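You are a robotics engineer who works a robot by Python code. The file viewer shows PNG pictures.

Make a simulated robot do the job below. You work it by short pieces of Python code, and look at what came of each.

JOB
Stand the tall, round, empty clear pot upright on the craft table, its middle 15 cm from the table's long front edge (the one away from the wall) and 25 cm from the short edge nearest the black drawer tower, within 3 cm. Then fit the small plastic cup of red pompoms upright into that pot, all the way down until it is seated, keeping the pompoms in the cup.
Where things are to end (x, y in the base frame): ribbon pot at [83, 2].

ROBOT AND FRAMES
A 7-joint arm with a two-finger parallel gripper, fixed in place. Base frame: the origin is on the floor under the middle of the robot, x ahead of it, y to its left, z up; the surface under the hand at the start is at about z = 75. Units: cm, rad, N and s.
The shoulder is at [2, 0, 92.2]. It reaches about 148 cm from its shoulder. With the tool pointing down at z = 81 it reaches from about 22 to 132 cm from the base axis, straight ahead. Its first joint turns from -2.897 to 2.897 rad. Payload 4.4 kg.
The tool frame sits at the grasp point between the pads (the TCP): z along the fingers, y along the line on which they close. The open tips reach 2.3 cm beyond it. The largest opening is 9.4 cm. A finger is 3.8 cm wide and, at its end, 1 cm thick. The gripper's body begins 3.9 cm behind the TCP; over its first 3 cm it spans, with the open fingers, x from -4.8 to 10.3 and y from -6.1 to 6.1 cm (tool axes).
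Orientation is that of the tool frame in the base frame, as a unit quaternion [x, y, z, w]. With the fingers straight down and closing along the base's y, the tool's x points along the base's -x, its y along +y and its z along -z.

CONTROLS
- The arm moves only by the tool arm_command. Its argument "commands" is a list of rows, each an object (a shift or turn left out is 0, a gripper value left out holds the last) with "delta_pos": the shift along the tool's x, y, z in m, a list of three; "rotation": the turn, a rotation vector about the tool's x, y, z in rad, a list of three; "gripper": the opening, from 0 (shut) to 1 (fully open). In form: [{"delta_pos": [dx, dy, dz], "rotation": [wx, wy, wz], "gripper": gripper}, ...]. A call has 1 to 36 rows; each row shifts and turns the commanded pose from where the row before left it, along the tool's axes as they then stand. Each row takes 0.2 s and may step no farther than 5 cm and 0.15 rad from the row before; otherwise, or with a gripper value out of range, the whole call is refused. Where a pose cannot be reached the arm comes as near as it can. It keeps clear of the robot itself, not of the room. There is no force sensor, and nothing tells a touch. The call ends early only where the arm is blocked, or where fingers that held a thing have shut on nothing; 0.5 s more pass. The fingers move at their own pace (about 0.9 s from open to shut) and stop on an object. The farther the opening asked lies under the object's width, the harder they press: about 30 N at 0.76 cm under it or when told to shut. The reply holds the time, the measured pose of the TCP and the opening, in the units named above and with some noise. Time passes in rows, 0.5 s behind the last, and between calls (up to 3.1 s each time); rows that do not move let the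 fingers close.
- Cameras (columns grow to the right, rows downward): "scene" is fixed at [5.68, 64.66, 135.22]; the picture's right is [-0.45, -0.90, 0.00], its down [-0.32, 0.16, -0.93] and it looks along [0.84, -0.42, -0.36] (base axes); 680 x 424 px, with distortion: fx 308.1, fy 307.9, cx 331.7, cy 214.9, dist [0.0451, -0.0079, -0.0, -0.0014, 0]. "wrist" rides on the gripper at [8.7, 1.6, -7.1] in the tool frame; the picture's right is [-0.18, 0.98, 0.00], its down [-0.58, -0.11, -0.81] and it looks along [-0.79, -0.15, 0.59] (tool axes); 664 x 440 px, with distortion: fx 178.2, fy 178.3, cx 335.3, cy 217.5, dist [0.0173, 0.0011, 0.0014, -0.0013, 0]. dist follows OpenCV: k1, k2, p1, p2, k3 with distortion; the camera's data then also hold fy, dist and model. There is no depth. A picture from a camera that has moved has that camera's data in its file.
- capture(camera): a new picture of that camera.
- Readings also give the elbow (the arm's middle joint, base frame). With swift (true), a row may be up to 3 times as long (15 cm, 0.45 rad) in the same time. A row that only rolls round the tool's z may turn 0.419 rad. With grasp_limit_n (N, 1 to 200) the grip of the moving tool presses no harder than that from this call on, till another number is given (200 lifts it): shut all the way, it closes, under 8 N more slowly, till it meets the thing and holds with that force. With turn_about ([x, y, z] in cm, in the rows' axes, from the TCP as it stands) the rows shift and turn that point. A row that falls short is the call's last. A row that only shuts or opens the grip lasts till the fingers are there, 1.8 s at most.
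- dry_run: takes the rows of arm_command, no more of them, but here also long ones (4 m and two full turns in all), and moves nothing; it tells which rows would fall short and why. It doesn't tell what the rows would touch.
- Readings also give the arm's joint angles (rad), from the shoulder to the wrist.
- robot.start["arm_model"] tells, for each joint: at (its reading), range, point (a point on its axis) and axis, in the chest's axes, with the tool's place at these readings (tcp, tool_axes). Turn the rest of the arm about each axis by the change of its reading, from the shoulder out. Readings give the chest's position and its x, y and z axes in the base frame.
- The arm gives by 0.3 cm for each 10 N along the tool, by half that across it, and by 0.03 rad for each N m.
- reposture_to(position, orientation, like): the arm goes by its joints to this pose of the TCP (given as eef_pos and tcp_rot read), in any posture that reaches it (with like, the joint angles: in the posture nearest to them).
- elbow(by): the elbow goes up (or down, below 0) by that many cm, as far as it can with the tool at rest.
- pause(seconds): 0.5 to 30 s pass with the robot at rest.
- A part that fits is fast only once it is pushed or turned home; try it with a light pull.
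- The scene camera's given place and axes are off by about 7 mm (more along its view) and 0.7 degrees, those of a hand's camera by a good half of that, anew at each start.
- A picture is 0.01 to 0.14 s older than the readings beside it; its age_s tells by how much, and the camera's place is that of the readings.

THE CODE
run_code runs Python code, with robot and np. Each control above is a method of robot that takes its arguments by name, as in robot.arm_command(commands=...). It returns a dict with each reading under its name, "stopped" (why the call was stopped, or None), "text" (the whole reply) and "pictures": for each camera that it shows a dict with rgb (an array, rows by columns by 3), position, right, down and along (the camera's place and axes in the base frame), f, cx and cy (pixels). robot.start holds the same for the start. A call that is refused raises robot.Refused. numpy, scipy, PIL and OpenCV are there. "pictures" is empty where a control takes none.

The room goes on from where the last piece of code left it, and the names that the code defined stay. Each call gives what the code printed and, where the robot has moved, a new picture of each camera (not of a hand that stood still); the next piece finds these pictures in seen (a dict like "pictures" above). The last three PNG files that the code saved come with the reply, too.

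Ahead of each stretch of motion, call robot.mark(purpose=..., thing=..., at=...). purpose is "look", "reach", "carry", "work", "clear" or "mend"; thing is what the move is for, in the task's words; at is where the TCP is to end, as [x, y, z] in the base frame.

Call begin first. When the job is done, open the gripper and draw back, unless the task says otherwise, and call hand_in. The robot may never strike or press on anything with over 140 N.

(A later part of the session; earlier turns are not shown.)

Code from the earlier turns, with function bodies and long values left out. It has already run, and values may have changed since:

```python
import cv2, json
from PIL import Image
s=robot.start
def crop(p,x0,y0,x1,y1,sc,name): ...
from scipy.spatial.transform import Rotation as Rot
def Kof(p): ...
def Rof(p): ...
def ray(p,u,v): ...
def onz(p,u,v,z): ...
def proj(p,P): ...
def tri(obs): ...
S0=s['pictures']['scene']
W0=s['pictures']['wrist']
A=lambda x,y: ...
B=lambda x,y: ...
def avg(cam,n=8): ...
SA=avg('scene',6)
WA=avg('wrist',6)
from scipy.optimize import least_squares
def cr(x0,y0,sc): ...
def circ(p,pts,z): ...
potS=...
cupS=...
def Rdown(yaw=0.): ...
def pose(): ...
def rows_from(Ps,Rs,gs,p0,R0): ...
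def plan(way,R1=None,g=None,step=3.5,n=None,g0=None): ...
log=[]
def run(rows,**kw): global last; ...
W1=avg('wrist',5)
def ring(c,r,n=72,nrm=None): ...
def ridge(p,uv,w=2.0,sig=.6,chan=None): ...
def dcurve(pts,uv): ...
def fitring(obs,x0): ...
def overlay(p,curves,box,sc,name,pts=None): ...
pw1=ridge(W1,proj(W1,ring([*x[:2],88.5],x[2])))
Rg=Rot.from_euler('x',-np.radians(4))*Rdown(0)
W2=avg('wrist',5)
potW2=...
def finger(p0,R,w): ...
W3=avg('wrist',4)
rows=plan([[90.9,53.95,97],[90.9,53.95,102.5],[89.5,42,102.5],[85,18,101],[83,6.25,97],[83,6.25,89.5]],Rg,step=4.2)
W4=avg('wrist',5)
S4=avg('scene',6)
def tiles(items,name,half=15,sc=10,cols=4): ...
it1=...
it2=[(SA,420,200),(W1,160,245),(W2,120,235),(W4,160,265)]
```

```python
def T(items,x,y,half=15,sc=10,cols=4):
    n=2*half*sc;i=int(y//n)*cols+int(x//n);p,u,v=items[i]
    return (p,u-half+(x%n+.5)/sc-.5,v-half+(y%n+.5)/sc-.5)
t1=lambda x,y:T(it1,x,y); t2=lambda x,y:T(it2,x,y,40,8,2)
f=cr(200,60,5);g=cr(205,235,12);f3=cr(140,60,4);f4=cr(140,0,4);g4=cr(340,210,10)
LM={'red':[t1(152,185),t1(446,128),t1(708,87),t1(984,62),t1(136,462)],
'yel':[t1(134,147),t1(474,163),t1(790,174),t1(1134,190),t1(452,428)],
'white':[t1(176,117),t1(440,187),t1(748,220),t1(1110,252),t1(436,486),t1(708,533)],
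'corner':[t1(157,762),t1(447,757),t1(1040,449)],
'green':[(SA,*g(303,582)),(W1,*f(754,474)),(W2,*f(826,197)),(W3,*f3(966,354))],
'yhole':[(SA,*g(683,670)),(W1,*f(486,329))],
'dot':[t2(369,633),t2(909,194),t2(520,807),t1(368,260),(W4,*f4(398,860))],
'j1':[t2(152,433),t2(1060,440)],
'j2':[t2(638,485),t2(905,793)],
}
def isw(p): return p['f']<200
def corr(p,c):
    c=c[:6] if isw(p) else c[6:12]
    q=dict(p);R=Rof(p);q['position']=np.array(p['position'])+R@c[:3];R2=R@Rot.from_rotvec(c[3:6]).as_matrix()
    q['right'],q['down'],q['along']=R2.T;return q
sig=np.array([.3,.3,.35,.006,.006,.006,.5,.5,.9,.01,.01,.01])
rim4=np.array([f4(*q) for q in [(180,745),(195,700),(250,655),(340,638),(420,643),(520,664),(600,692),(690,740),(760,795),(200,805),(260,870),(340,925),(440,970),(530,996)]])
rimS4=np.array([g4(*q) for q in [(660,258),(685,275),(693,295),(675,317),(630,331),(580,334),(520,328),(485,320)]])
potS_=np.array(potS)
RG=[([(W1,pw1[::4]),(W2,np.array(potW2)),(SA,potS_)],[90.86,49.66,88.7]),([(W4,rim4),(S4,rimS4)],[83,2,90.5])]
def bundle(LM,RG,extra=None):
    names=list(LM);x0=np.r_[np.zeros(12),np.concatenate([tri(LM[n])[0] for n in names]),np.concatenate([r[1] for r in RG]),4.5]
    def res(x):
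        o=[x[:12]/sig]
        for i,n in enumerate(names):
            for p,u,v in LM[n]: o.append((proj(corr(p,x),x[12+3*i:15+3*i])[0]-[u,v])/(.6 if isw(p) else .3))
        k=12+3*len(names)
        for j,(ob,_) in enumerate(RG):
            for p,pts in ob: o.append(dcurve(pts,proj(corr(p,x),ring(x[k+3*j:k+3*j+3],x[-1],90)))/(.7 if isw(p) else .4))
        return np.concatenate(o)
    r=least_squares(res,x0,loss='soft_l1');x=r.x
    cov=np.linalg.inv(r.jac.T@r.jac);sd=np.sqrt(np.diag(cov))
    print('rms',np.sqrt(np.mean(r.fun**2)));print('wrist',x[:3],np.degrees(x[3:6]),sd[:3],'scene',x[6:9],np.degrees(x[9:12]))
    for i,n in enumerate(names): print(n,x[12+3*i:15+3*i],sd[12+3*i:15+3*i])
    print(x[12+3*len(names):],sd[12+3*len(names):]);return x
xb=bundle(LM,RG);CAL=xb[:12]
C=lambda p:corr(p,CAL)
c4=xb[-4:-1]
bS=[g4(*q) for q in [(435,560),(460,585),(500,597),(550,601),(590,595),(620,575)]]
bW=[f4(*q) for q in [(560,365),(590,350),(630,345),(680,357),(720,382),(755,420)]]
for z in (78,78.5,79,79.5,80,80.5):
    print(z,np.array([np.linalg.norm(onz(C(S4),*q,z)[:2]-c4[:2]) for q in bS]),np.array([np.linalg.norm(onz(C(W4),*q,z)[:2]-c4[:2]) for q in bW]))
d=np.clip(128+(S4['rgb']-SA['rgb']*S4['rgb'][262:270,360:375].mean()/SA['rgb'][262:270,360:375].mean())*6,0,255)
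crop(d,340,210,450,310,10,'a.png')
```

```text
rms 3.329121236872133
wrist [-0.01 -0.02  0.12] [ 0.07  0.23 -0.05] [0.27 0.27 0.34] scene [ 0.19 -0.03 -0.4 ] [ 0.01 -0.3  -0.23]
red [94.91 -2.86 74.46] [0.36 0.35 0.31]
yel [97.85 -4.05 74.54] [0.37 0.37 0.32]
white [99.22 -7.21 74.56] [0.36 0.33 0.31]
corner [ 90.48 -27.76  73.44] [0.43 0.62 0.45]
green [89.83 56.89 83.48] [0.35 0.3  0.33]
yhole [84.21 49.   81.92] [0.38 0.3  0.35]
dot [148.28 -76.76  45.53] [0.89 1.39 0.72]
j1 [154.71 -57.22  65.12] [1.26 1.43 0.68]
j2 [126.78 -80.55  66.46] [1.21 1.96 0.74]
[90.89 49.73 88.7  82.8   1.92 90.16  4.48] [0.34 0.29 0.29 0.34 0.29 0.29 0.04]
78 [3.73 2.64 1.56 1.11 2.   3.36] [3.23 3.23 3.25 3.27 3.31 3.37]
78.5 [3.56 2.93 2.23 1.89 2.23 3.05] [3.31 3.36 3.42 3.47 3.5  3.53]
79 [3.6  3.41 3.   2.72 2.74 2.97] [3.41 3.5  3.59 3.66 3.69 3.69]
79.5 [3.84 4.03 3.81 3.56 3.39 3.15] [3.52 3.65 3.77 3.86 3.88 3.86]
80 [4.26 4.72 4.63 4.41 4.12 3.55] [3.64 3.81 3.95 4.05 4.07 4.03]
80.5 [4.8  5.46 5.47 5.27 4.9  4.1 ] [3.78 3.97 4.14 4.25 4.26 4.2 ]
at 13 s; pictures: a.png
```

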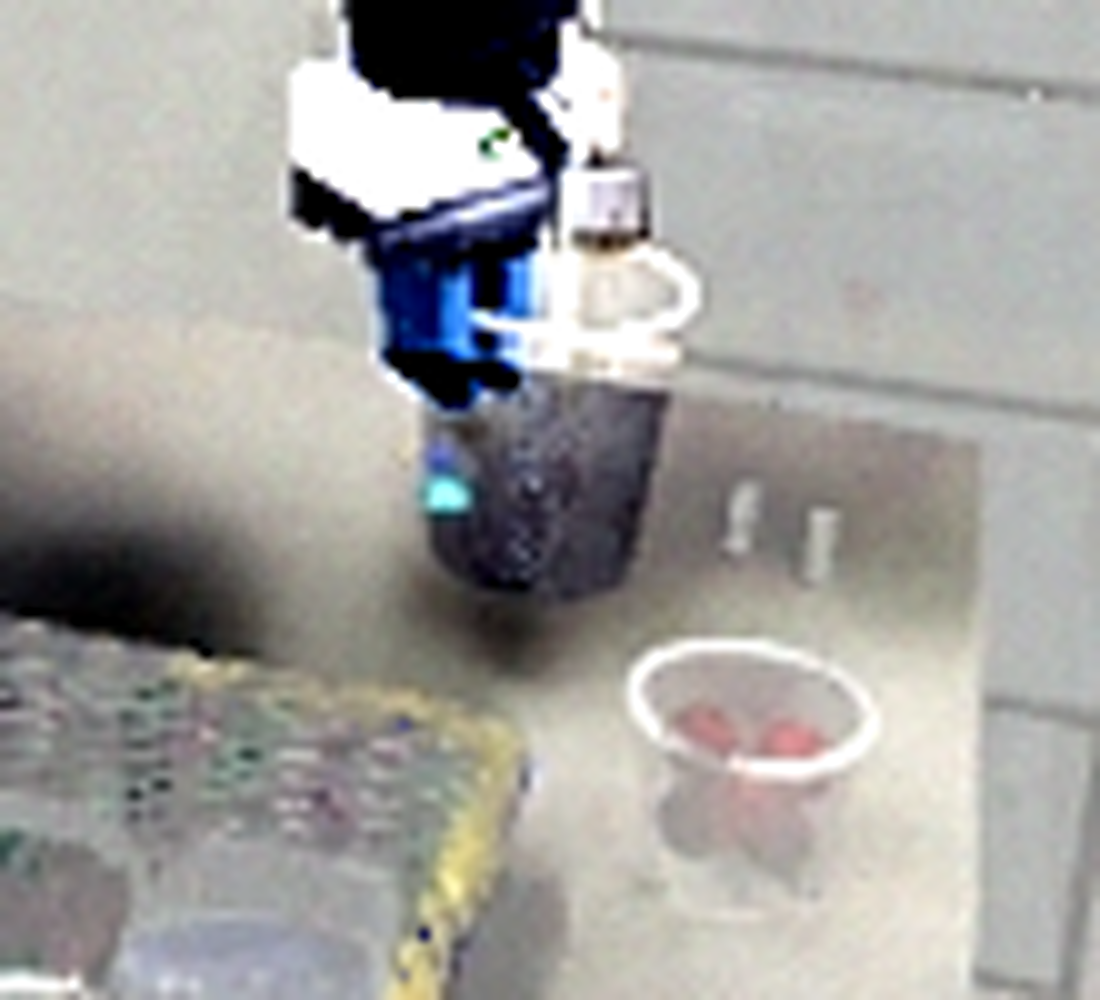

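```python
for i,n in enumerate(LM):
    print(n,[np.round(proj(C(p),xb[12+3*i:15+3*i])[0]-[u,v],1).tolist() for p,u,v in LM[n]])
print(dcurve(rim4,proj(C(W4),ring(c4,xb[-1]))),dcurve(rimS4,proj(C(S4),ring(c4,xb[-1]))))
LM['dot']=LM['dot'][:4]
def bundle(LM,RG):
    names=list(LM);x0=np.r_[np.zeros(12),np.concatenate([tri(LM[n])[0] for n in names]),np.concatenate([list(r[1])+[0,0] for r in RG]),4.5,3.6]
    k=12+3*len(names)
    def res(x):
        o=[x[:12]/sig,[(x[-1]-3.6)/1.]]
        for i,n in enumerate(names):
            for p,u,v in LM[n]: o.append((proj(corr(p,x),x[12+3*i:15+3*i])[0]-[u,v])/(.6 if isw(p) else .3))
        for j,(ob,_,kind,tl) in enumerate(RG):
            y=x[k+5*j:k+5*j+5];o.append(y[3:]/tl)
            for p,pts in ob: o.append(dcurve(pts,proj(corr(p,x),ring(y[:3],x[-2+kind],90,y[3:])))/(.7 if isw(p) else .4))
        return np.concatenate(o)
    r=least_squares(res,x0,loss='soft_l1');x=r.x
    cov=np.linalg.inv(r.jac.T@r.jac);sd=np.sqrt(np.diag(cov))
    print('rms',np.sqrt(np.mean(r.fun**2)));print('wrist',x[:3],np.degrees(x[3:6]),sd[:3],'scene',x[6:9],np.degrees(x[9:12]))
    for i,n in enumerate(names): print(n,x[12+3*i:15+3*i],sd[12+3*i:15+3*i])
    Y=x[k:-2].reshape(-1,5)
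    for y,e in zip(Y,sd[k:-2].reshape(-1,5)): print('ring',y[:3],np.degrees(y[3:]),e[:3],np.degrees(e[3:]))
    print('radii',x[-2:]);return x,Y
RG=[([(W1,pw1[::4]),(W2,np.array(potW2)),(SA,potS_)],[90.86,49.66,88.7],0,.03),([(W4,rim4),(S4,rimS4)],[83,2,90.5],0,.1)]
xb,Y=bundle(LM,RG);CAL=xb[:12]
y=Y[1]
def rb(x):
    R=Rot.from_rotvec([x[3],x[4],0]);cb=x[:3]+R.apply([0,0,-x[5]])
    return np.r_[dcurve(rim4,proj(C(W4),ring(x[:3],xb[-2],90,x[3:5]))),2*dcurve(rimS4,proj(C(S4),ring(x[:3],xb[-2],90,x[3:5]))),dcurve(np.array(bW),proj(C(W4),ring(cb,x[6],90,x[3:5]))),2*dcurve(np.array(bS),proj(C(S4),ring(cb,x[6],90,x[3:5])))]
rr=least_squares(rb,np.r_[y,10.8,3.6]);x=rr.x;cb=x[:3]+Rot.from_rotvec([x[3],x[4],0]).apply([0,0,-x[5]])
print(x[:3],np.degrees(x[3:5]),x[5:],cb,np.sqrt(np.mean(rr.fun**2)))
cur=[ring(x[:3],xb[-2],72,x[3:5]),ring(cb,x[6],72,x[3:5]),finger(*pose(),.85)]
overlay(C(W4),cur,(160,70,400,260),5,'a.png');overlay(C(S4),cur,(365,220,420,280),16,'b.png')
```

```text
red [[-0.0, 0.1], [-0.0, -0.2], [-0.1, 0.1], [0.4, 0.5], [-0.3, -0.2]]
yel [[0.0, -0.0], [0.0, -0.1], [-0.0, -0.1], [1.0, 0.5], [-0.5, -0.2]]
white [[0.2, -0.0], [-0.0, -0.4], [-0.2, 0.0], [0.8, 0.7], [-0.4, -0.0], [0.3, -0.2]]
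corner [[0.0, -0.3], [0.5, -0.5], [-0.1, -0.2]]
green [[-0.0, -0.0], [0.5, 0.1], [1.8, -0.2], [-3.9, 0.1]]
yhole [[-0.1, 0.1], [-0.3, 0.1]]
dot [[-0.2, 0.4], [-0.1, 0.2], [0.1, 0.1], [0.0, -0.3], [-19.1, 13.6]]
j1 [[-0.0, -0.1], [0.0, -0.8]]
j2 [[-0.0, -0.0], [-0.0, -0.0]]
[ 0.36  0.14  0.84  0.17 -0.65 -0.88 -0.66 -0.03  1.62 -0.36 -1.12 -0.78
 -0.05  1.11] [-0.32 -0.04  0.15  0.03 -0.13 -0.18 -0.11  0.06]
rms 0.7661761541757947
wrist [-0.04 -0.06  0.06] [ 0.1   0.24 -0.09] [0.27 0.27 0.32] scene [ 0.01 -0.22 -0.26] [-0.09 -0.21 -0.39]
red [94.85 -2.88 74.48] [0.35 0.35 0.31]
yel [97.8  -4.07 74.55] [0.36 0.37 0.32]
white [99.17 -7.22 74.57] [0.35 0.33 0.3 ]
corner [ 90.4  -27.72  73.5 ] [0.42 0.61 0.44]
green [89.75 56.85 83.47] [0.34 0.3  0.32]
yhole [84.1  48.98 81.95] [0.37 0.3  0.35]
dot [148.71 -77.53  45.32] [0.89 1.36 0.69]
j1 [154.84 -57.48  64.96] [1.26 1.42 0.68]
j2 [126.99 -80.96  66.35] [1.2  1.95 0.74]
ring [90.85 49.7  88.65] [1.72 0.94] [0.33 0.29 0.29] [0.57 0.57]
ring [82.64  2.16 90.37] [1.86 0.44] [0.34 0.31 0.29] [0.65 0.45]
radii [4.54 3.6 ]
[82.64  2.15 90.35] [1.66 0.71] [10.7   3.46] [82.51  2.46 79.65] 0.4558467193805013
at 13 s; pictures: a.png, b.png
```

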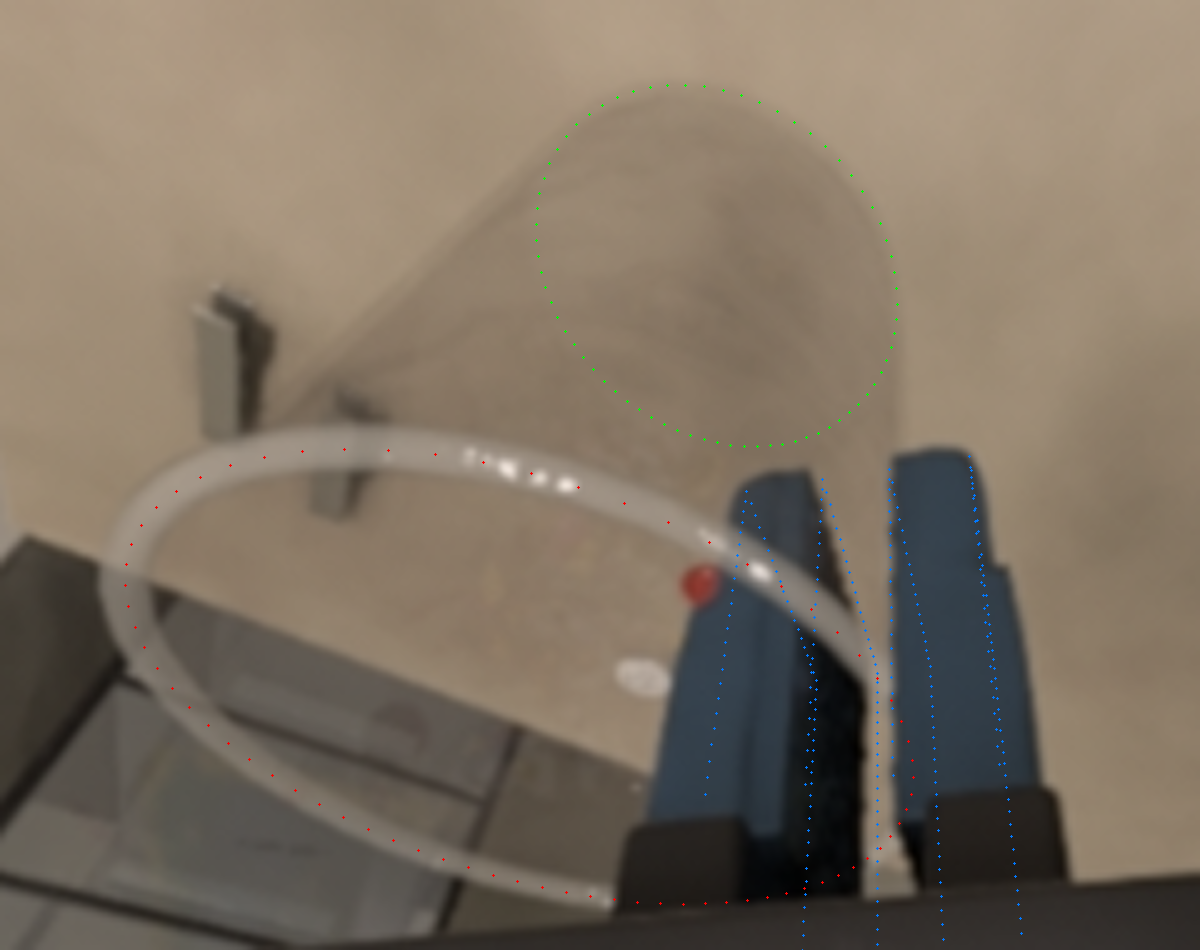

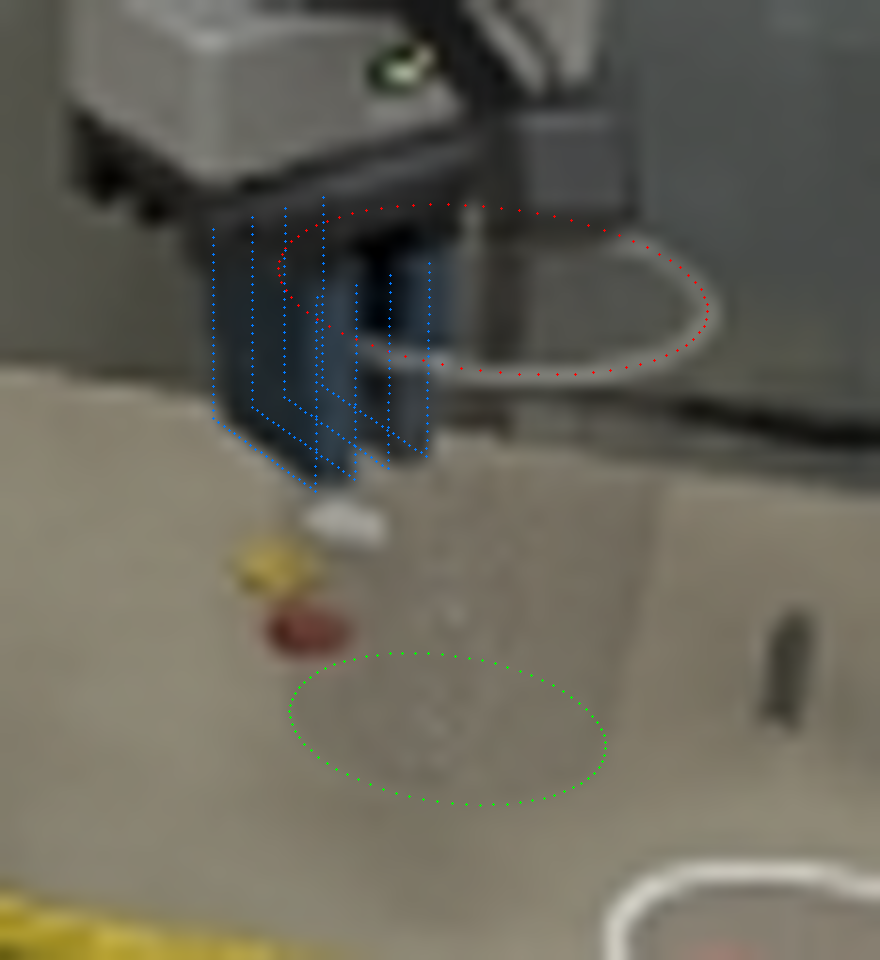

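```python
Rp=Rot.from_euler('x',-np.radians(5))*Rdown(0)
robot.mark(purpose='carry',thing='tall round empty clear pot',at=[83.3,6.0,84.1])
r=run(plan([83.3,6.0,84.1],Rp,n=7))
W5=avg('wrist',5);S5=avg('scene',6)
crop(W5,140,0,440,280,4,'a.png')
crop(S5,340,210,450,310,10,'b.png')
d=np.clip(128+(W5['rgb']-W4['rgb'])*3,0,255);crop(d,140,0,440,280,4,'c.png')
```

```text
time_s: 15.0
eef_pos: [83.12, 5.97, 84.41]
tcp_rot: [0.001, 0.999, -0.044, 0.005]
grip_width: 0.86
joint angles: [-0.094, 0.325, 0.403, 1.705, -0.136, 0.71, 0.197]
elbow: [38.75, 3.54, 146.39]
joints allow a turn about the tool's z of: [2.793, -3.142]
chest position: [0.05, 0.01, 92.2]
chest axes: [[1.0, 0.0, 0.0001], [0.0, 1.0, 0.0], [-0.0001, 0.0, 1.0]] | stopped None
at 15 s; pictures: scene, wrist, a.png, b.png, c.png
```

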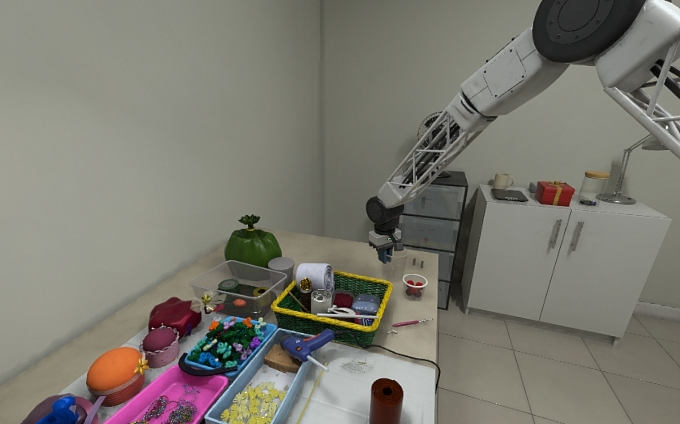

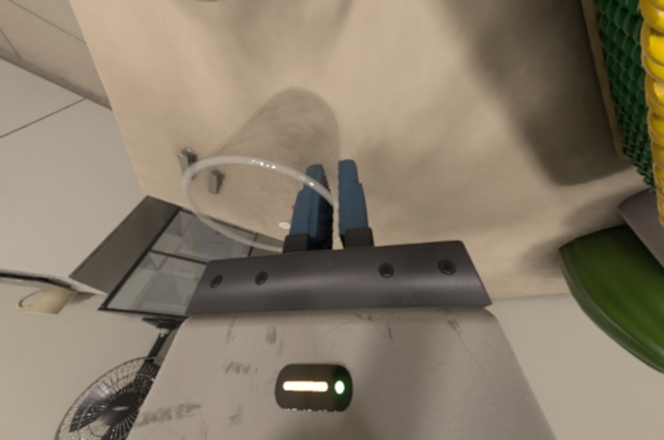

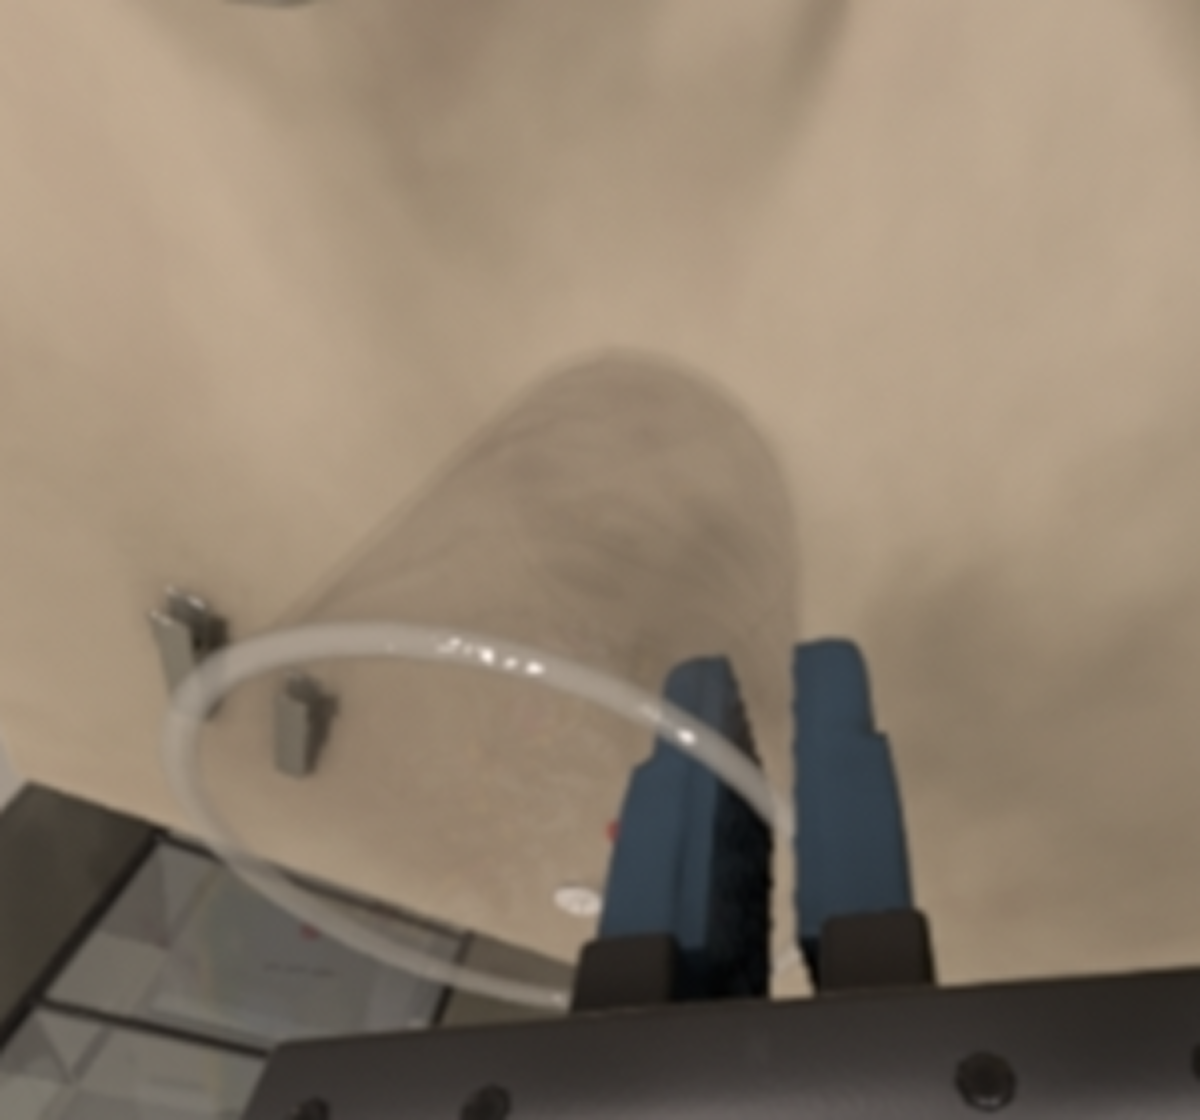

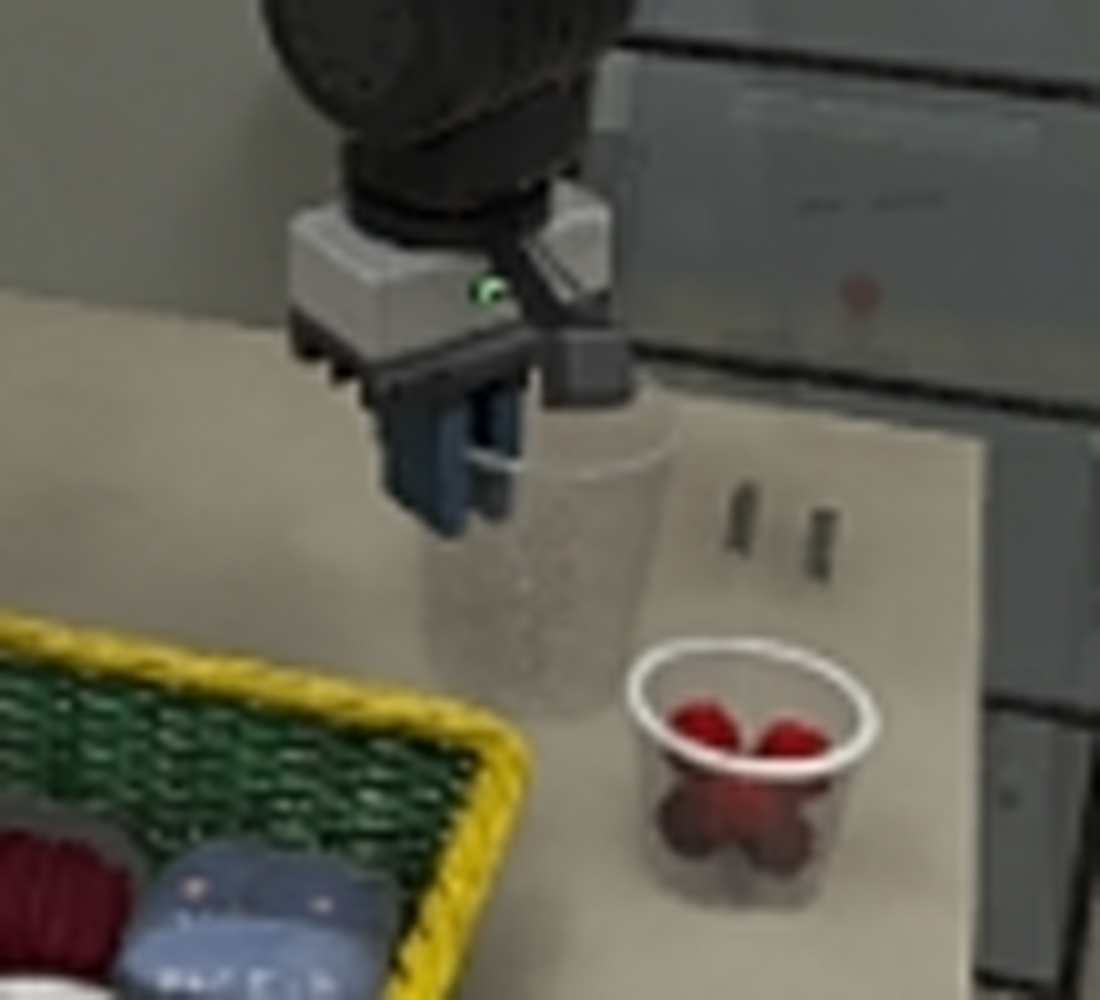

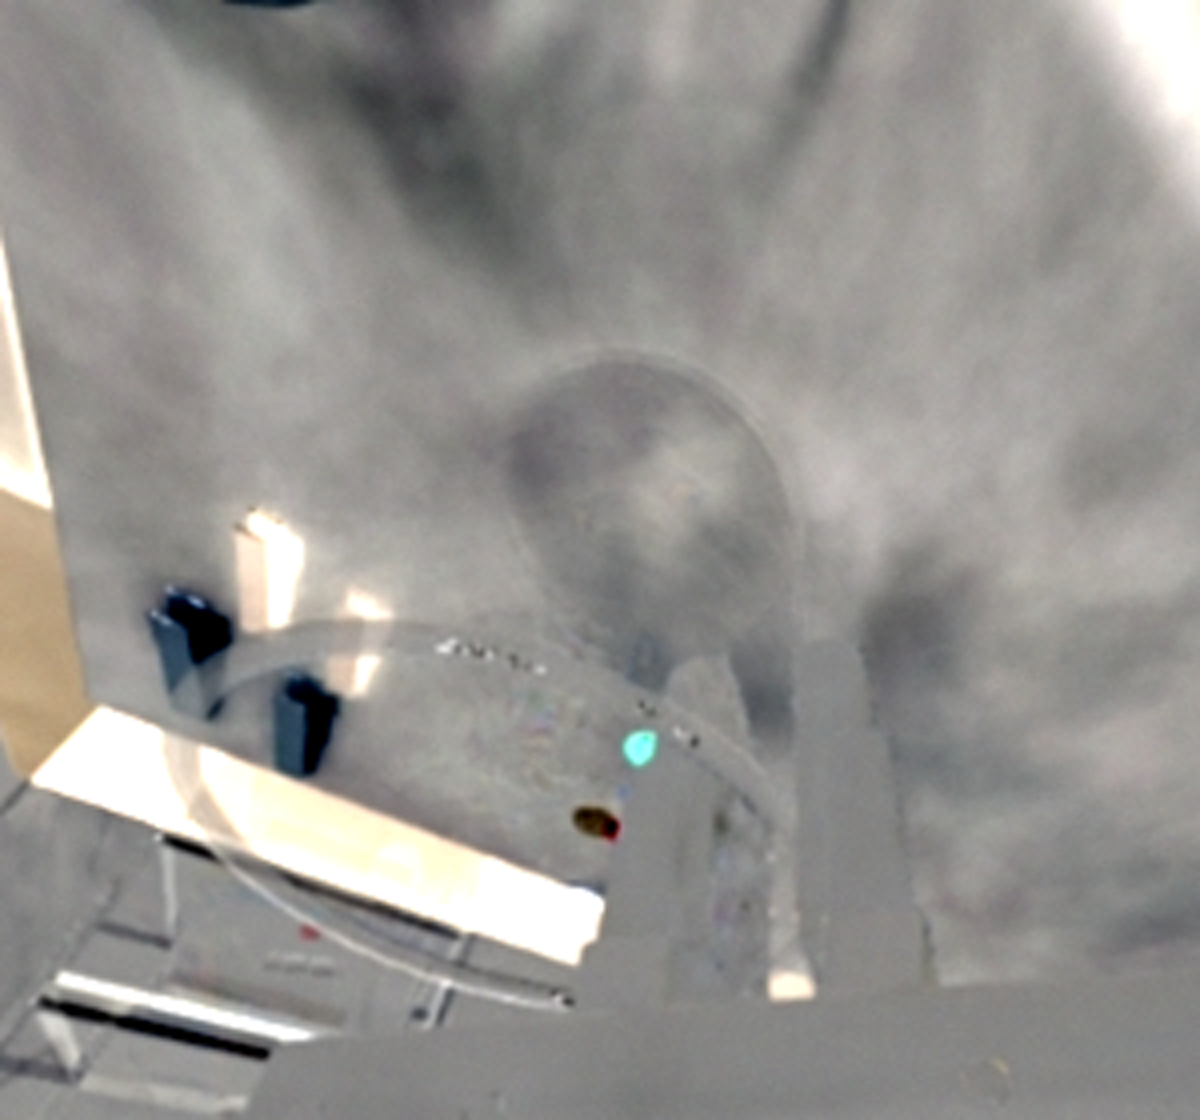

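```python
p5,R5=pose()
robot.mark(purpose='clear',thing='tall round empty clear pot',at=[83.1,6.4,89])
r=run([{'gripper':2.5/9.4}])
W6=avg('wrist',4);S6=avg('scene',4)
p6,R6=pose()
crop(W6,140,0,440,280,4,'c.png')
if r['grip_width']>2.2:
    robot.mark(purpose='reach',thing='small plastic cup of red pompoms',at=[70.4,2.5,88.5])
    r=run(plan([[83.2,6.4,89.5],[81.5,6.2,91.5],[73,3.3,91.5],[70.4,2.5,88.5]],Rdown(0),step=3.0))
    W7=avg('wrist',6);S7=avg('scene',6)
    crop(W7,220,60,440,260,5,'a.png')
    crop(S7,360,220,450,310,12,'b.png')
```

```text
time_s: 16.1
eef_pos: [83.15, 5.96, 84.1]
tcp_rot: [0.001, 0.999, -0.044, 0.003]
grip_width: 2.45
joint angles: [-0.093, 0.328, 0.405, 1.703, -0.134, 0.712, 0.197]
elbow: [38.97, 3.38, 146.21]
joints allow a turn about the tool's z of: [2.793, -3.142]
chest position: [0.06, 0.01, 92.2]
chest axes: [[1.0, 0.0, 0.0], [0.0, 1.0, 0.0], [0.0, 0.0, 1.0]] | stopped None
time_s: 18.7
eef_pos: [70.34, 2.54, 88.37]
tcp_rot: [0.0, 1.0, -0.001, -0.001]
grip_width: 2.45
joint angles: [-0.037, 0.115, 0.438, 1.916, -0.002, 0.674, 0.037]
elbow: [27.72, 1.17, 151.94]
joints allow a turn about the tool's z of: [2.967, -2.967]
chest position: [0.06, 0.01, 92.2]
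chest axes: [[1.0, 0.0, 0.0], [0.0, 1.0, 0.0], [0.0, 0.0, 1.0]] | stopped None
at 19 s; pictures: scene, wrist, c.png, a.png, b.png
```

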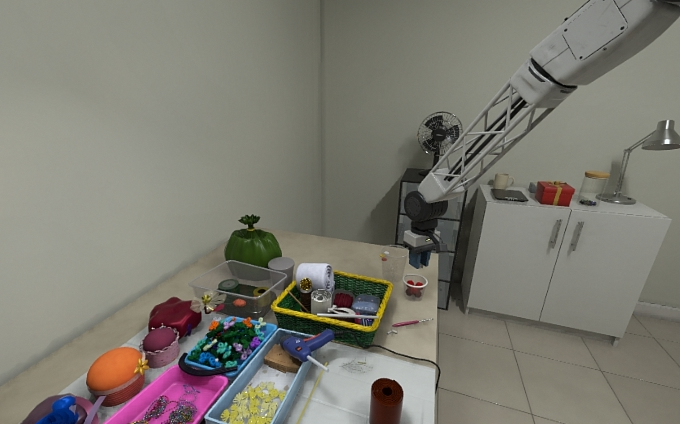

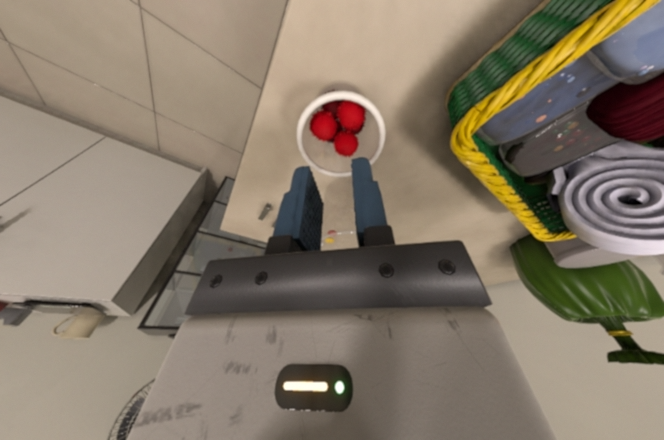

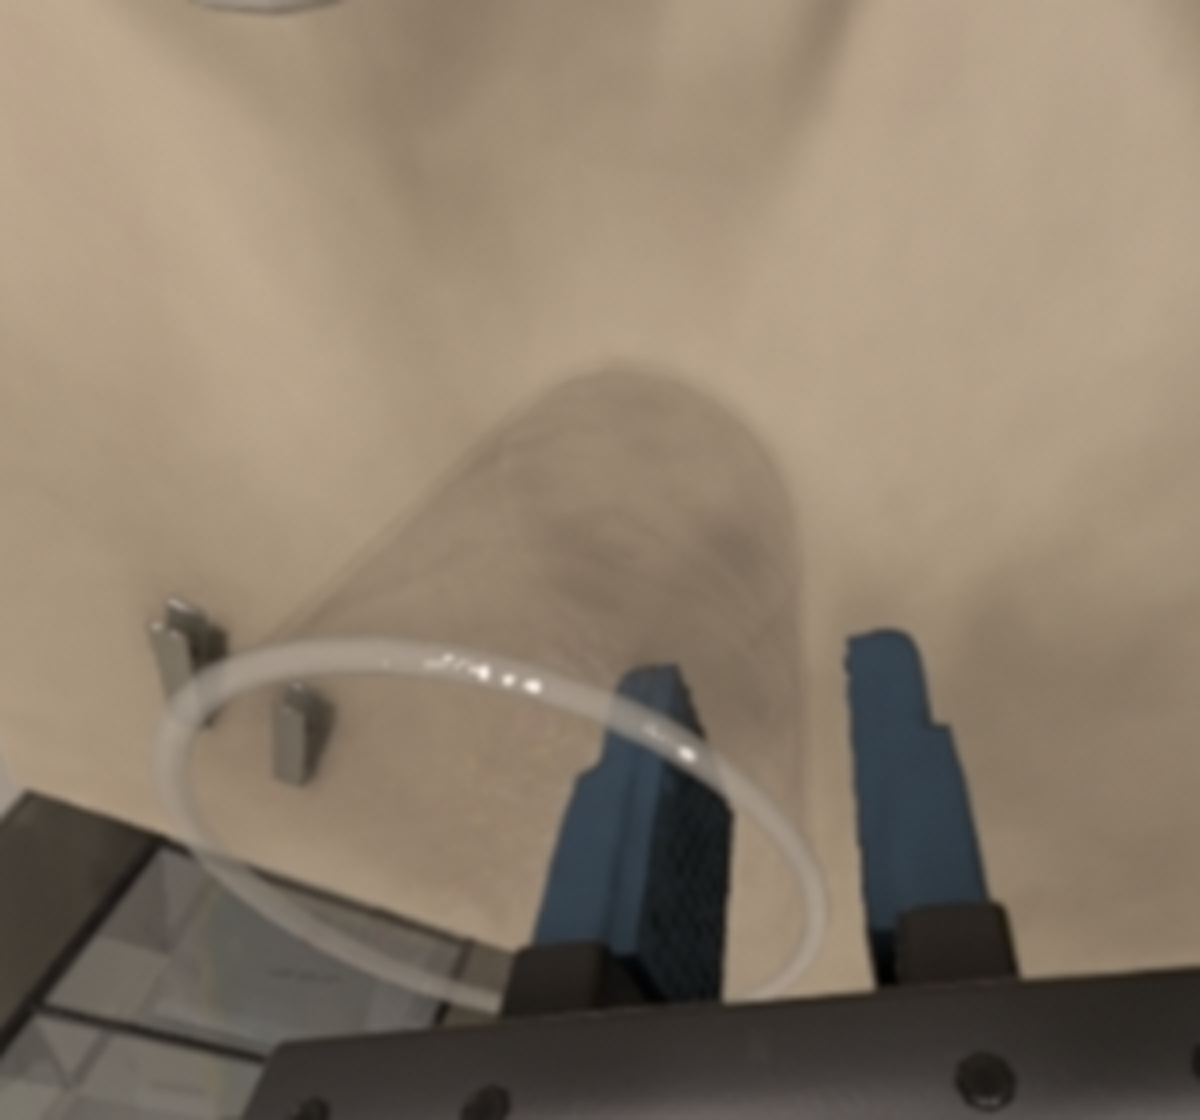

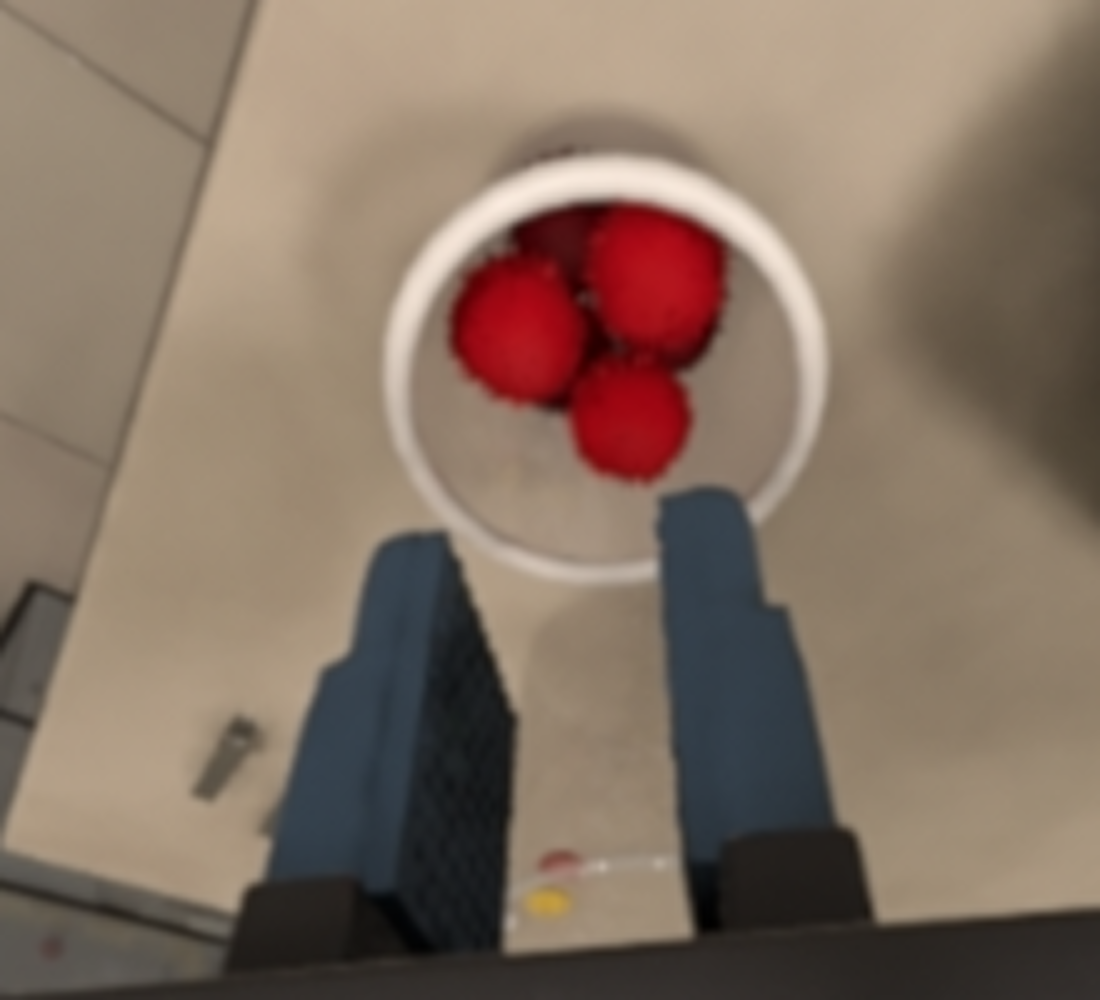

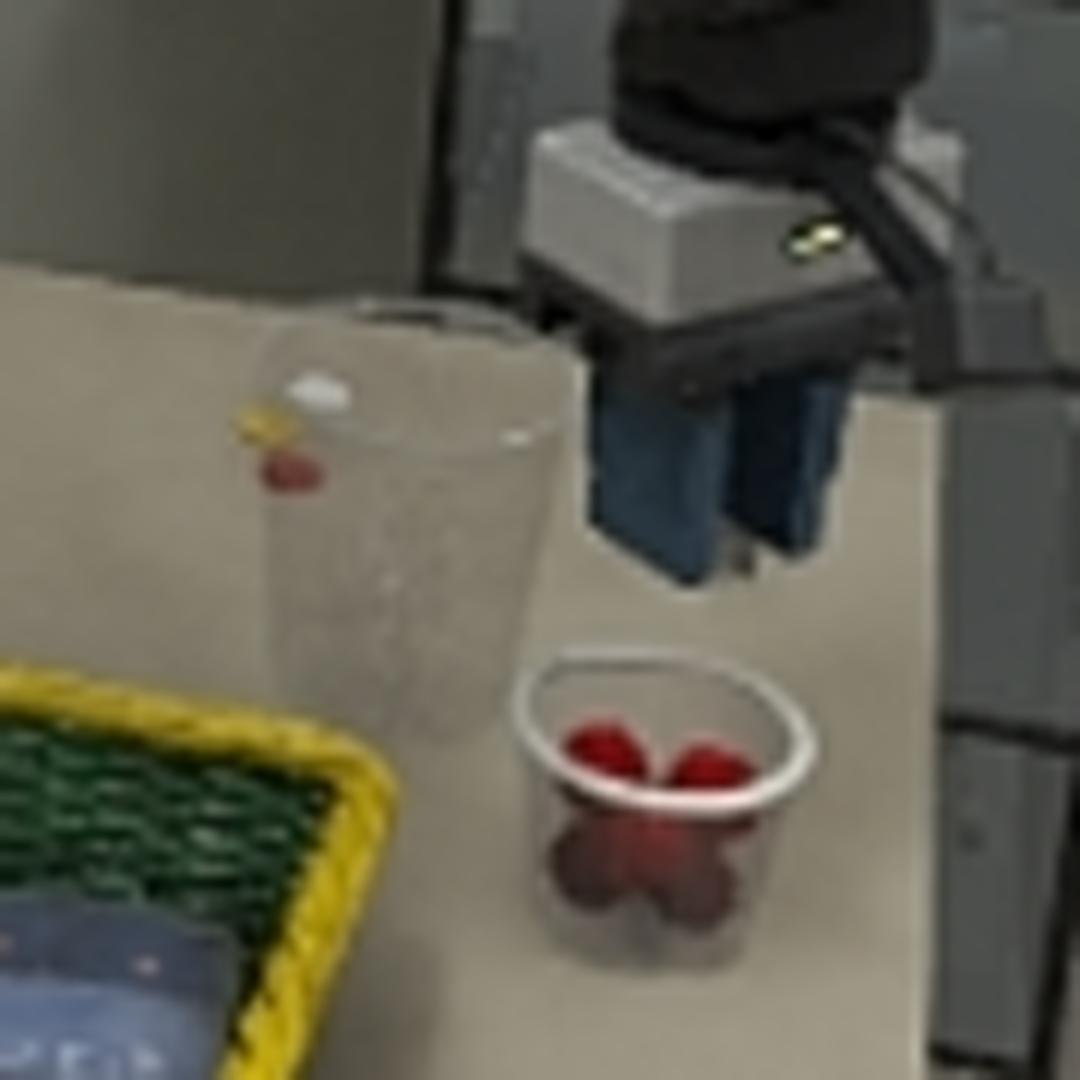

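```python
f7=cr(220,60,5);g7=cr(360,220,12)
# wrist camera in tool frame
p0,R0=np.array(s['eef_pos']),Rot.from_quat(s['tcp_rot'])
acc=[]
for q in log:
    if 'wrist' in q['pictures']:
        w=q['pictures']['wrist'];R=Rot.from_quat(q['tcp_rot']);acc.append(np.r_[R.inv().apply(w['position']-np.array(q['eef_pos'])),(R.inv()*Rot.from_matrix(Rof(w))).as_rotvec()])
if not acc: acc=[np.r_[R0.inv().apply(W0['position']-p0),(R0.inv()*Rot.from_matrix(Rof(W0))).as_rotvec()]]
m=np.mean(acc,0);print(m,np.std(acc,0),len(acc))
WT=dict(W0);WT['position']=m[:3];WT['right'],WT['down'],WT['along']=Rot.from_rotvec(m[3:]).as_matrix().T
FO=[(-1,1,3.42,f(507,538)),(-1,1,2.45,f7(445,533)),(-1,1,.85,f4(727,657)),(-1,1,9.39,f(288,570)),
(-1,-1,3.42,f(587,722)),(-1,-1,2.45,f7(517,717)),(-1,-1,9.39,f(407,740)),
(1,1,3.42,f(800,488)),(1,1,2.45,f7(660,497)),(1,1,.85,f4(795,647)),(1,1,9.39,f(1063,450)),(1,-1,9.39,f(1025,665))]
def rf(x):
    q=corr(WT,np.r_[x[:3],CAL[3:6]]);return np.concatenate([proj(q,[sx*x[3],sy*(w/2+x[4]),2.3])[0]-uv for sy,sx,w,uv in FO])
rr=least_squares(rf,[0,0,0,1.9,0]);print('finger cal',rr.x,'tool frame shift',Rof(WT)@rr.x[:3],'bundle',Rof(WT)@CAL[:3],rr.fun)
cupO=np.array([f7(*q) for q in [(384,380),(400,295),(450,215),(520,170),(610,153),(700,172),(770,225),(815,300),(829,380),(812,455),(770,517),(640,583),(570,583),(490,555),(430,505),(395,440)]])
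cupI=np.array([f7(*q) for q in [(411,385),(430,310),(480,250),(540,215),(610,203),(690,218),(750,265),(790,330),(801,390),(785,455),(750,507),(640,563),(570,562),(500,538),(450,495),(420,440)]])
cupM=(cupO+cupI)/2
rim6=np.array([f4(*q) for q in [(172,770),(190,715),(250,672),(340,655),(440,662),(530,685),(610,713),(690,755),(760,808),(805,870),(818,920),(800,975),(770,995),(200,840),(260,897),(340,945),(440,988)]])
rimS7=np.array([g7(*q) for q in [(350,303),(420,303),(490,320),(545,350),(560,410),(515,437),(450,447),(390,442),(320,422)]])
LM['yel']=LM['yel'][:5]+[(W7,*f7(547,903))];LM['red']=LM['red'][:5]+[(W7,*f7(562,866))];LM['dot']=LM['dot'][:4]+[(W7,*f7(52,946)),(W5,*f4(310,932))]
LM['white']=LM['white'][:6]+[(W5,*f4(579,900))]
RG=[([(W1,pw1[::4]),(W2,np.array(potW2)),(SA,potS_)],[90.86,49.66,88.7],0,.03),([(W4,rim4),(S4,rimS4)],[83,2,90.5],0,.1),([(W6,rim6),(S7,rimS7)],[82.7,2,85.1],0,.003),([(W7,cupM),(SA,np.array(cupS))],[70.4,2.5,80.3],1,.003)]
xb,Y=bundle(LM,RG);CAL=xb[:12]
cz=Y[3][2]
print('outer',circ(C(W7),cupO,cz),'inner',circ(C(W7),cupI,cz))
for nm,ob in dict(a=[(W7,*f7(518,330)),(S7,*g7(712,790))],b=[(W7,*f7(631,420)),(S7,*g7(603,765))],c=[(W7,*f7(657,275)),(S7,*g7(650,835))]).items():
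    print(nm,tri([(C(p),u,v) for p,u,v in ob]))
cb=[g7(*q) for q in [(560,950),(600,968),(650,975),(700,972),(735,955)]]
for z in (74,74.3,74.6): print(z,[round(np.linalg.norm(onz(C(S7),*q,z)[:2]-Y[3][:2]),2) for q in cb],np.linalg.norm(onz(C(W7),*f7(610,115),z)[:2]-Y[3][:2]))
```

```text
[ 8.64  1.41 -7.12 -0.68 -0.82  1.61] [0. 0. 0. 0. 0. 0.] 1
finger cal [ 0.18 -0.12  0.32  1.79  0.11] tool frame shift [-0.21  0.14  0.28] bundle [-0.01 -0.04  0.08] [ 0.41 -0.38  0.29 -0.52  0.04 -0.1  -0.02 -0.13 -0.44 -0.36 -0.43 -0.08
 -0.27  0.35  0.15  0.7   0.03  0.15  0.1  -0.2   0.16  0.11 -0.34  0.48]
rms 0.7617377155174297
wrist [-0.05 -0.04 -0.01] [ 0.12  0.18 -0.24] [0.26 0.27 0.31] scene [-0.1  -0.17 -0.17] [-0.02 -0.15 -0.48]
red [94.78 -2.78 74.73] [0.34 0.31 0.28]
yel [97.74 -4.03 74.79] [0.35 0.31 0.29]
white [99.12 -7.24 74.76] [0.35 0.3  0.29]
corner [ 90.25 -27.54  73.8 ] [0.4  0.54 0.38]
green [89.66 56.8  83.56] [0.33 0.29 0.31]
yhole [84.01 48.94 82.08] [0.36 0.29 0.33]
dot [148.69 -77.63  45.67] [0.75 0.92 0.52]
j1 [154.9  -57.59  65.22] [1.17 1.21 0.62]
j2 [127.1  -81.13  66.59] [1.06 1.61 0.63]
ring [90.78 49.68 88.74] [1.54 0.9 ] [0.32 0.28 0.28] [0.56 0.56]
ring [82.52  2.25 90.52] [2.08 0.6 ] [0.32 0.29 0.28] [0.57 0.42]
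ring [82.61  2.05 85.49] [ 0.14 -0.03] [0.32 0.28 0.27] [0.21 0.16]
ring [70.28  2.99 80.9 ] [ 0.04 -0.02] [0.32 0.27 0.27] [0.17 0.17]
radii [4.53 3.6 ]
outer (array([70.26,  3.  ,  3.85]), np.float64(0.035736076107050624)) inner (array([70.31,  2.99,  3.33]), np.float64(0.03480917333125687))
a (array([69.6 ,  1.52, 78.82]), [np.float64(0.033068561653206964), np.float64(0.03306856165319242)])
b (array([71.8 ,  3.35, 78.77]), [np.float64(0.062322961922364216), np.float64(0.062322961922345)])
c (array([69.14,  4.1 , 78.51]), [np.float64(0.07369299421329671), np.float64(0.07369299421329871)])
74 [np.float64(2.19), np.float64(1.72), np.float64(1.46), np.float64(1.92), np.float64(2.61)] 2.282084769953099
74.3 [np.float64(2.41), np.float64(2.1), np.float64(1.87), np.float64(2.13), np.float64(2.59)] 2.370887755896551
74.6 [np.float64(2.69), np.float64(2.5), np.float64(2.29), np.float64(2.4), np.float64(2.64)] 2.4597663951378603
at 19 s; pictures: none, as the robot has not moved
```

```python
def bundle(LM,RG):
    names=list(LM);x0=np.r_[np.zeros(12),np.concatenate([tri(LM[n])[0] for n in names]),np.concatenate([list(r[1])+[0,0] for r in RG]),1.8,.1,4.5,3.6]
    k=12+3*len(names)
    def res(x):
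        o=[x[:12]/sig,[(x[-1]-3.6)/1.]]
        q=corr(WT,x);o+=[(proj(q,[sx*x[-4],sy*(w/2+x[-3]),2.3])[0]-uv)/.6 for sy,sx,w,uv in FO]
        for i,n in enumerate(names):
            for p,u,v in LM[n]: o.append((proj(corr(p,x),x[12+3*i:15+3*i])[0]-[u,v])/(.6 if isw(p) else .3))
        for j,(ob,_,kind,tl) in enumerate(RG):
            y=x[k+5*j:k+5*j+5];o.append(y[3:]/tl)
            for p,pts in ob: o.append(dcurve(pts,proj(corr(p,x),ring(y[:3],x[-2+kind],90,y[3:])))/(.7 if isw(p) else .4))
        return np.concatenate(o)
    r=least_squares(res,x0,loss='soft_l1');x=r.x
    print('rms',np.sqrt(np.mean(r.fun**2)));print('wrist',x[:3],np.degrees(x[3:6]),'scene',x[6:9],np.degrees(x[9:12]))
    for i,n in enumerate(names): print(n,x[12+3*i:15+3*i])
    Y=x[k:-4].reshape(-1,5)
    for y in Y: print('ring',y[:3],np.degrees(y[3:]))
    print('finger, radii',x[-4:]);return x,Y
p7,R7=pose()
print(R7.inv().apply(W7['position']-p7),(R7.inv()*Rot.from_matrix(Rof(W7))).as_rotvec())
ps_=[robot.capture(camera='wrist') for _ in range(4)];print([q.get('eef_pos') for q in ps_],[q['pictures']['wrist']['position'] for q in ps_])
xb,Y=bundle(LM,RG);CAL=xb[:12]
def ontool(uv,x):
    o,d=ray(C(WT),*uv);return o+d*(x-o[0])/d[0]
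for q in [(738,495),(768,603),(790,607),(835,826),(855,830),(875,920),(378,550),(350,657),(322,670),(245,888),(225,970)]: print(q,ontool(f7(*q),1.8))
```

```text
[ 8.66  1.61 -7.15] [-0.68 -0.82  1.61]
[None, None, None, None] [array([61.69,  4.16, 95.53]), array([61.69,  4.16, 95.53]), array([61.69,  4.16, 95.53]), array([61.69,  4.16, 95.53])]
rms 0.7442930452896691
wrist [ 0.2  -0.11  0.3 ] [ 0.13  0.16 -0.2 ] scene [-0.39 -0.08  0.03] [-0.07 -0.15 -0.49]
red [94.98 -2.58 74.48]
yel [97.94 -3.82 74.54]
white [99.32 -7.05 74.51]
corner [ 90.46 -27.33  73.56]
green [89.91 57.   83.31]
yhole [84.25 49.14 81.84]
dot [148.74 -77.31  45.45]
j1 [154.86 -57.19  65.01]
j2 [127.11 -80.7   66.4 ]
ring [91.01 49.87 88.5 ] [1.56 0.9 ]
ring [82.75  2.44 90.27] [2.12 0.6 ]
ring [82.85  2.24 85.24] [ 0.14 -0.03]
ring [70.52  3.19 80.67] [ 0.04 -0.02]
finger, radii [1.79 0.11 4.53 3.59]
(738, 495) [1.8  2.24 2.12]
(768, 603) [1.8  2.36 0.25]
(790, 607) [1.8  2.58 0.15]
(835, 826) [ 1.8   2.59 -2.59]
(855, 830) [ 1.8   2.74 -2.65]
(875, 920) [ 1.8   2.75 -3.5 ]
(378, 550) [ 1.8 -2.2  2.1]
(350, 657) [ 1.8  -2.27  0.27]
(322, 670) [ 1.8  -2.57  0.12]
(245, 888) [ 1.8  -2.83 -2.65]
(225, 970) [ 1.8  -2.81 -3.48]
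at 19 s; pictures: none, as the robot has not moved
```

```python
am=s['arm_model']
def fk(q):
    p=np.array(am['tcp'],float);R=Rot.from_matrix(np.array(am['tool_axes']).T)
    for j in range(6,-1,-1):
        a=np.array(am['axis'][j],float);a/=np.linalg.norm(a);Rj=Rot.from_rotvec(a*(q[j]-am['at'][j]));o=np.array(am['point'][j])
        p=o+Rj.apply(p-o);R=Rj*R
    return p+np.array([0,0,92.2]),R
acc=[]
for w,q in zip([W0,W1,W2,W3,W4,W5,W6,W7],[s]+log):
    R=Rot.from_quat(q['tcp_rot']);a=R.inv().apply(w['position']-np.array(q['eef_pos']));acc.append(a)
    pf,Rf=fk(q['joint angles'])
    print(a,Rf.inv().apply(w['position']-pf),pf-q['eef_pos'],list(q['pictures']))
WT['position']=np.mean(acc,0);print(WT['position'])
xb,Y=bundle(LM,RG);CAL=xb[:12]
```

```text
[ 8.64  1.41 -7.12] [ 8.67  1.46 -7.05] [ 0.04 -0.06  0.09] ['scene', 'wrist']
[ 8.62  1.57 -7.23] [ 8.7   1.62 -7.3 ] [ 0.08 -0.06 -0.06] []
[ 8.72  1.67 -7.21] [ 8.68  1.59 -7.28] [-0.03  0.08 -0.07] []
[ 8.7   1.68 -7.23] [ 8.64  1.73 -7.23] [-0.07 -0.08  0.  ] []
[ 8.77  1.59 -7.08] [ 8.68  1.53 -7.12] [-0.07  0.07 -0.03] []
[ 8.76  1.63 -7.2 ] [ 8.73  1.54 -7.23] [-0.01  0.11 -0.03] []
[ 8.75  1.56 -7.25] [ 8.69  1.51 -7.26] [-0.06  0.06 -0.01] []
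[ 8.66  1.61 -7.15] [ 8.75  1.65 -7.01] [ 0.09 -0.02  0.14] []
[ 8.7   1.59 -7.18]
rms 0.7449526682093317
wrist [ 0.05 -0.11  0.4 ] [ 0.11  0.14 -0.2 ] scene [-0.29 -0.06  0.17] [-0.06 -0.13 -0.49]
red [95.03 -2.76 74.44]
yel [97.99 -4.   74.5 ]
white [99.37 -7.23 74.47]
corner [ 90.51 -27.52  73.51]
green [89.97 56.82 83.26]
yhole [84.31 48.97 81.79]
dot [148.79 -77.52  45.43]
j1 [154.91 -57.4   64.99]
j2 [127.18 -80.94  66.36]
ring [91.07 49.69 88.45] [1.55 0.89]
ring [82.81  2.27 90.22] [2.11 0.58]
ring [82.9   2.06 85.19] [ 0.14 -0.03]
ring [70.57  3.02 80.62] [ 0.04 -0.02]
finger, radii [1.8  0.11 4.53 3.59]
at 19 s; pictures: none, as the robot has not moved
```

```python
robot.mark(purpose='reach',thing='small plastic cup of red pompoms',at=[70.55,3.02,82.05])
rows=plan([[70.55,3.02,85],[70.55,3.02,82.05]],Rdown(0),n=6)+[{},{'gripper':3.75/9.4}]
r=run(rows,grasp_limit_n=10)
W8=avg('wrist',4);S8=avg('scene',4)
overlay(C(W8),[ring(Y[3][:3],3.59)],(220,80,460,280),5,'a.png')
crop(S8,360,220,450,310,12,'b.png')
```

```text
time_s: 20.7
eef_pos: [70.63, 3.03, 82.41]
tcp_rot: [0.0, 1.0, -0.001, 0.0]
grip_width: 3.47
joint angles: [-0.044, 0.173, 0.483, 1.902, -0.002, 0.586, 0.045]
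elbow: [32.13, 1.48, 149.39]
joints allow a turn about the tool's z of: [2.967, -2.967]
chest position: [0.06, 0.01, 92.2]
chest axes: [[1.0, 0.0, 0.0], [0.0, 1.0, 0.0], [0.0, 0.0, 1.0]] | stopped None
at 21 s; pictures: scene, wrist, a.png, b.png
```

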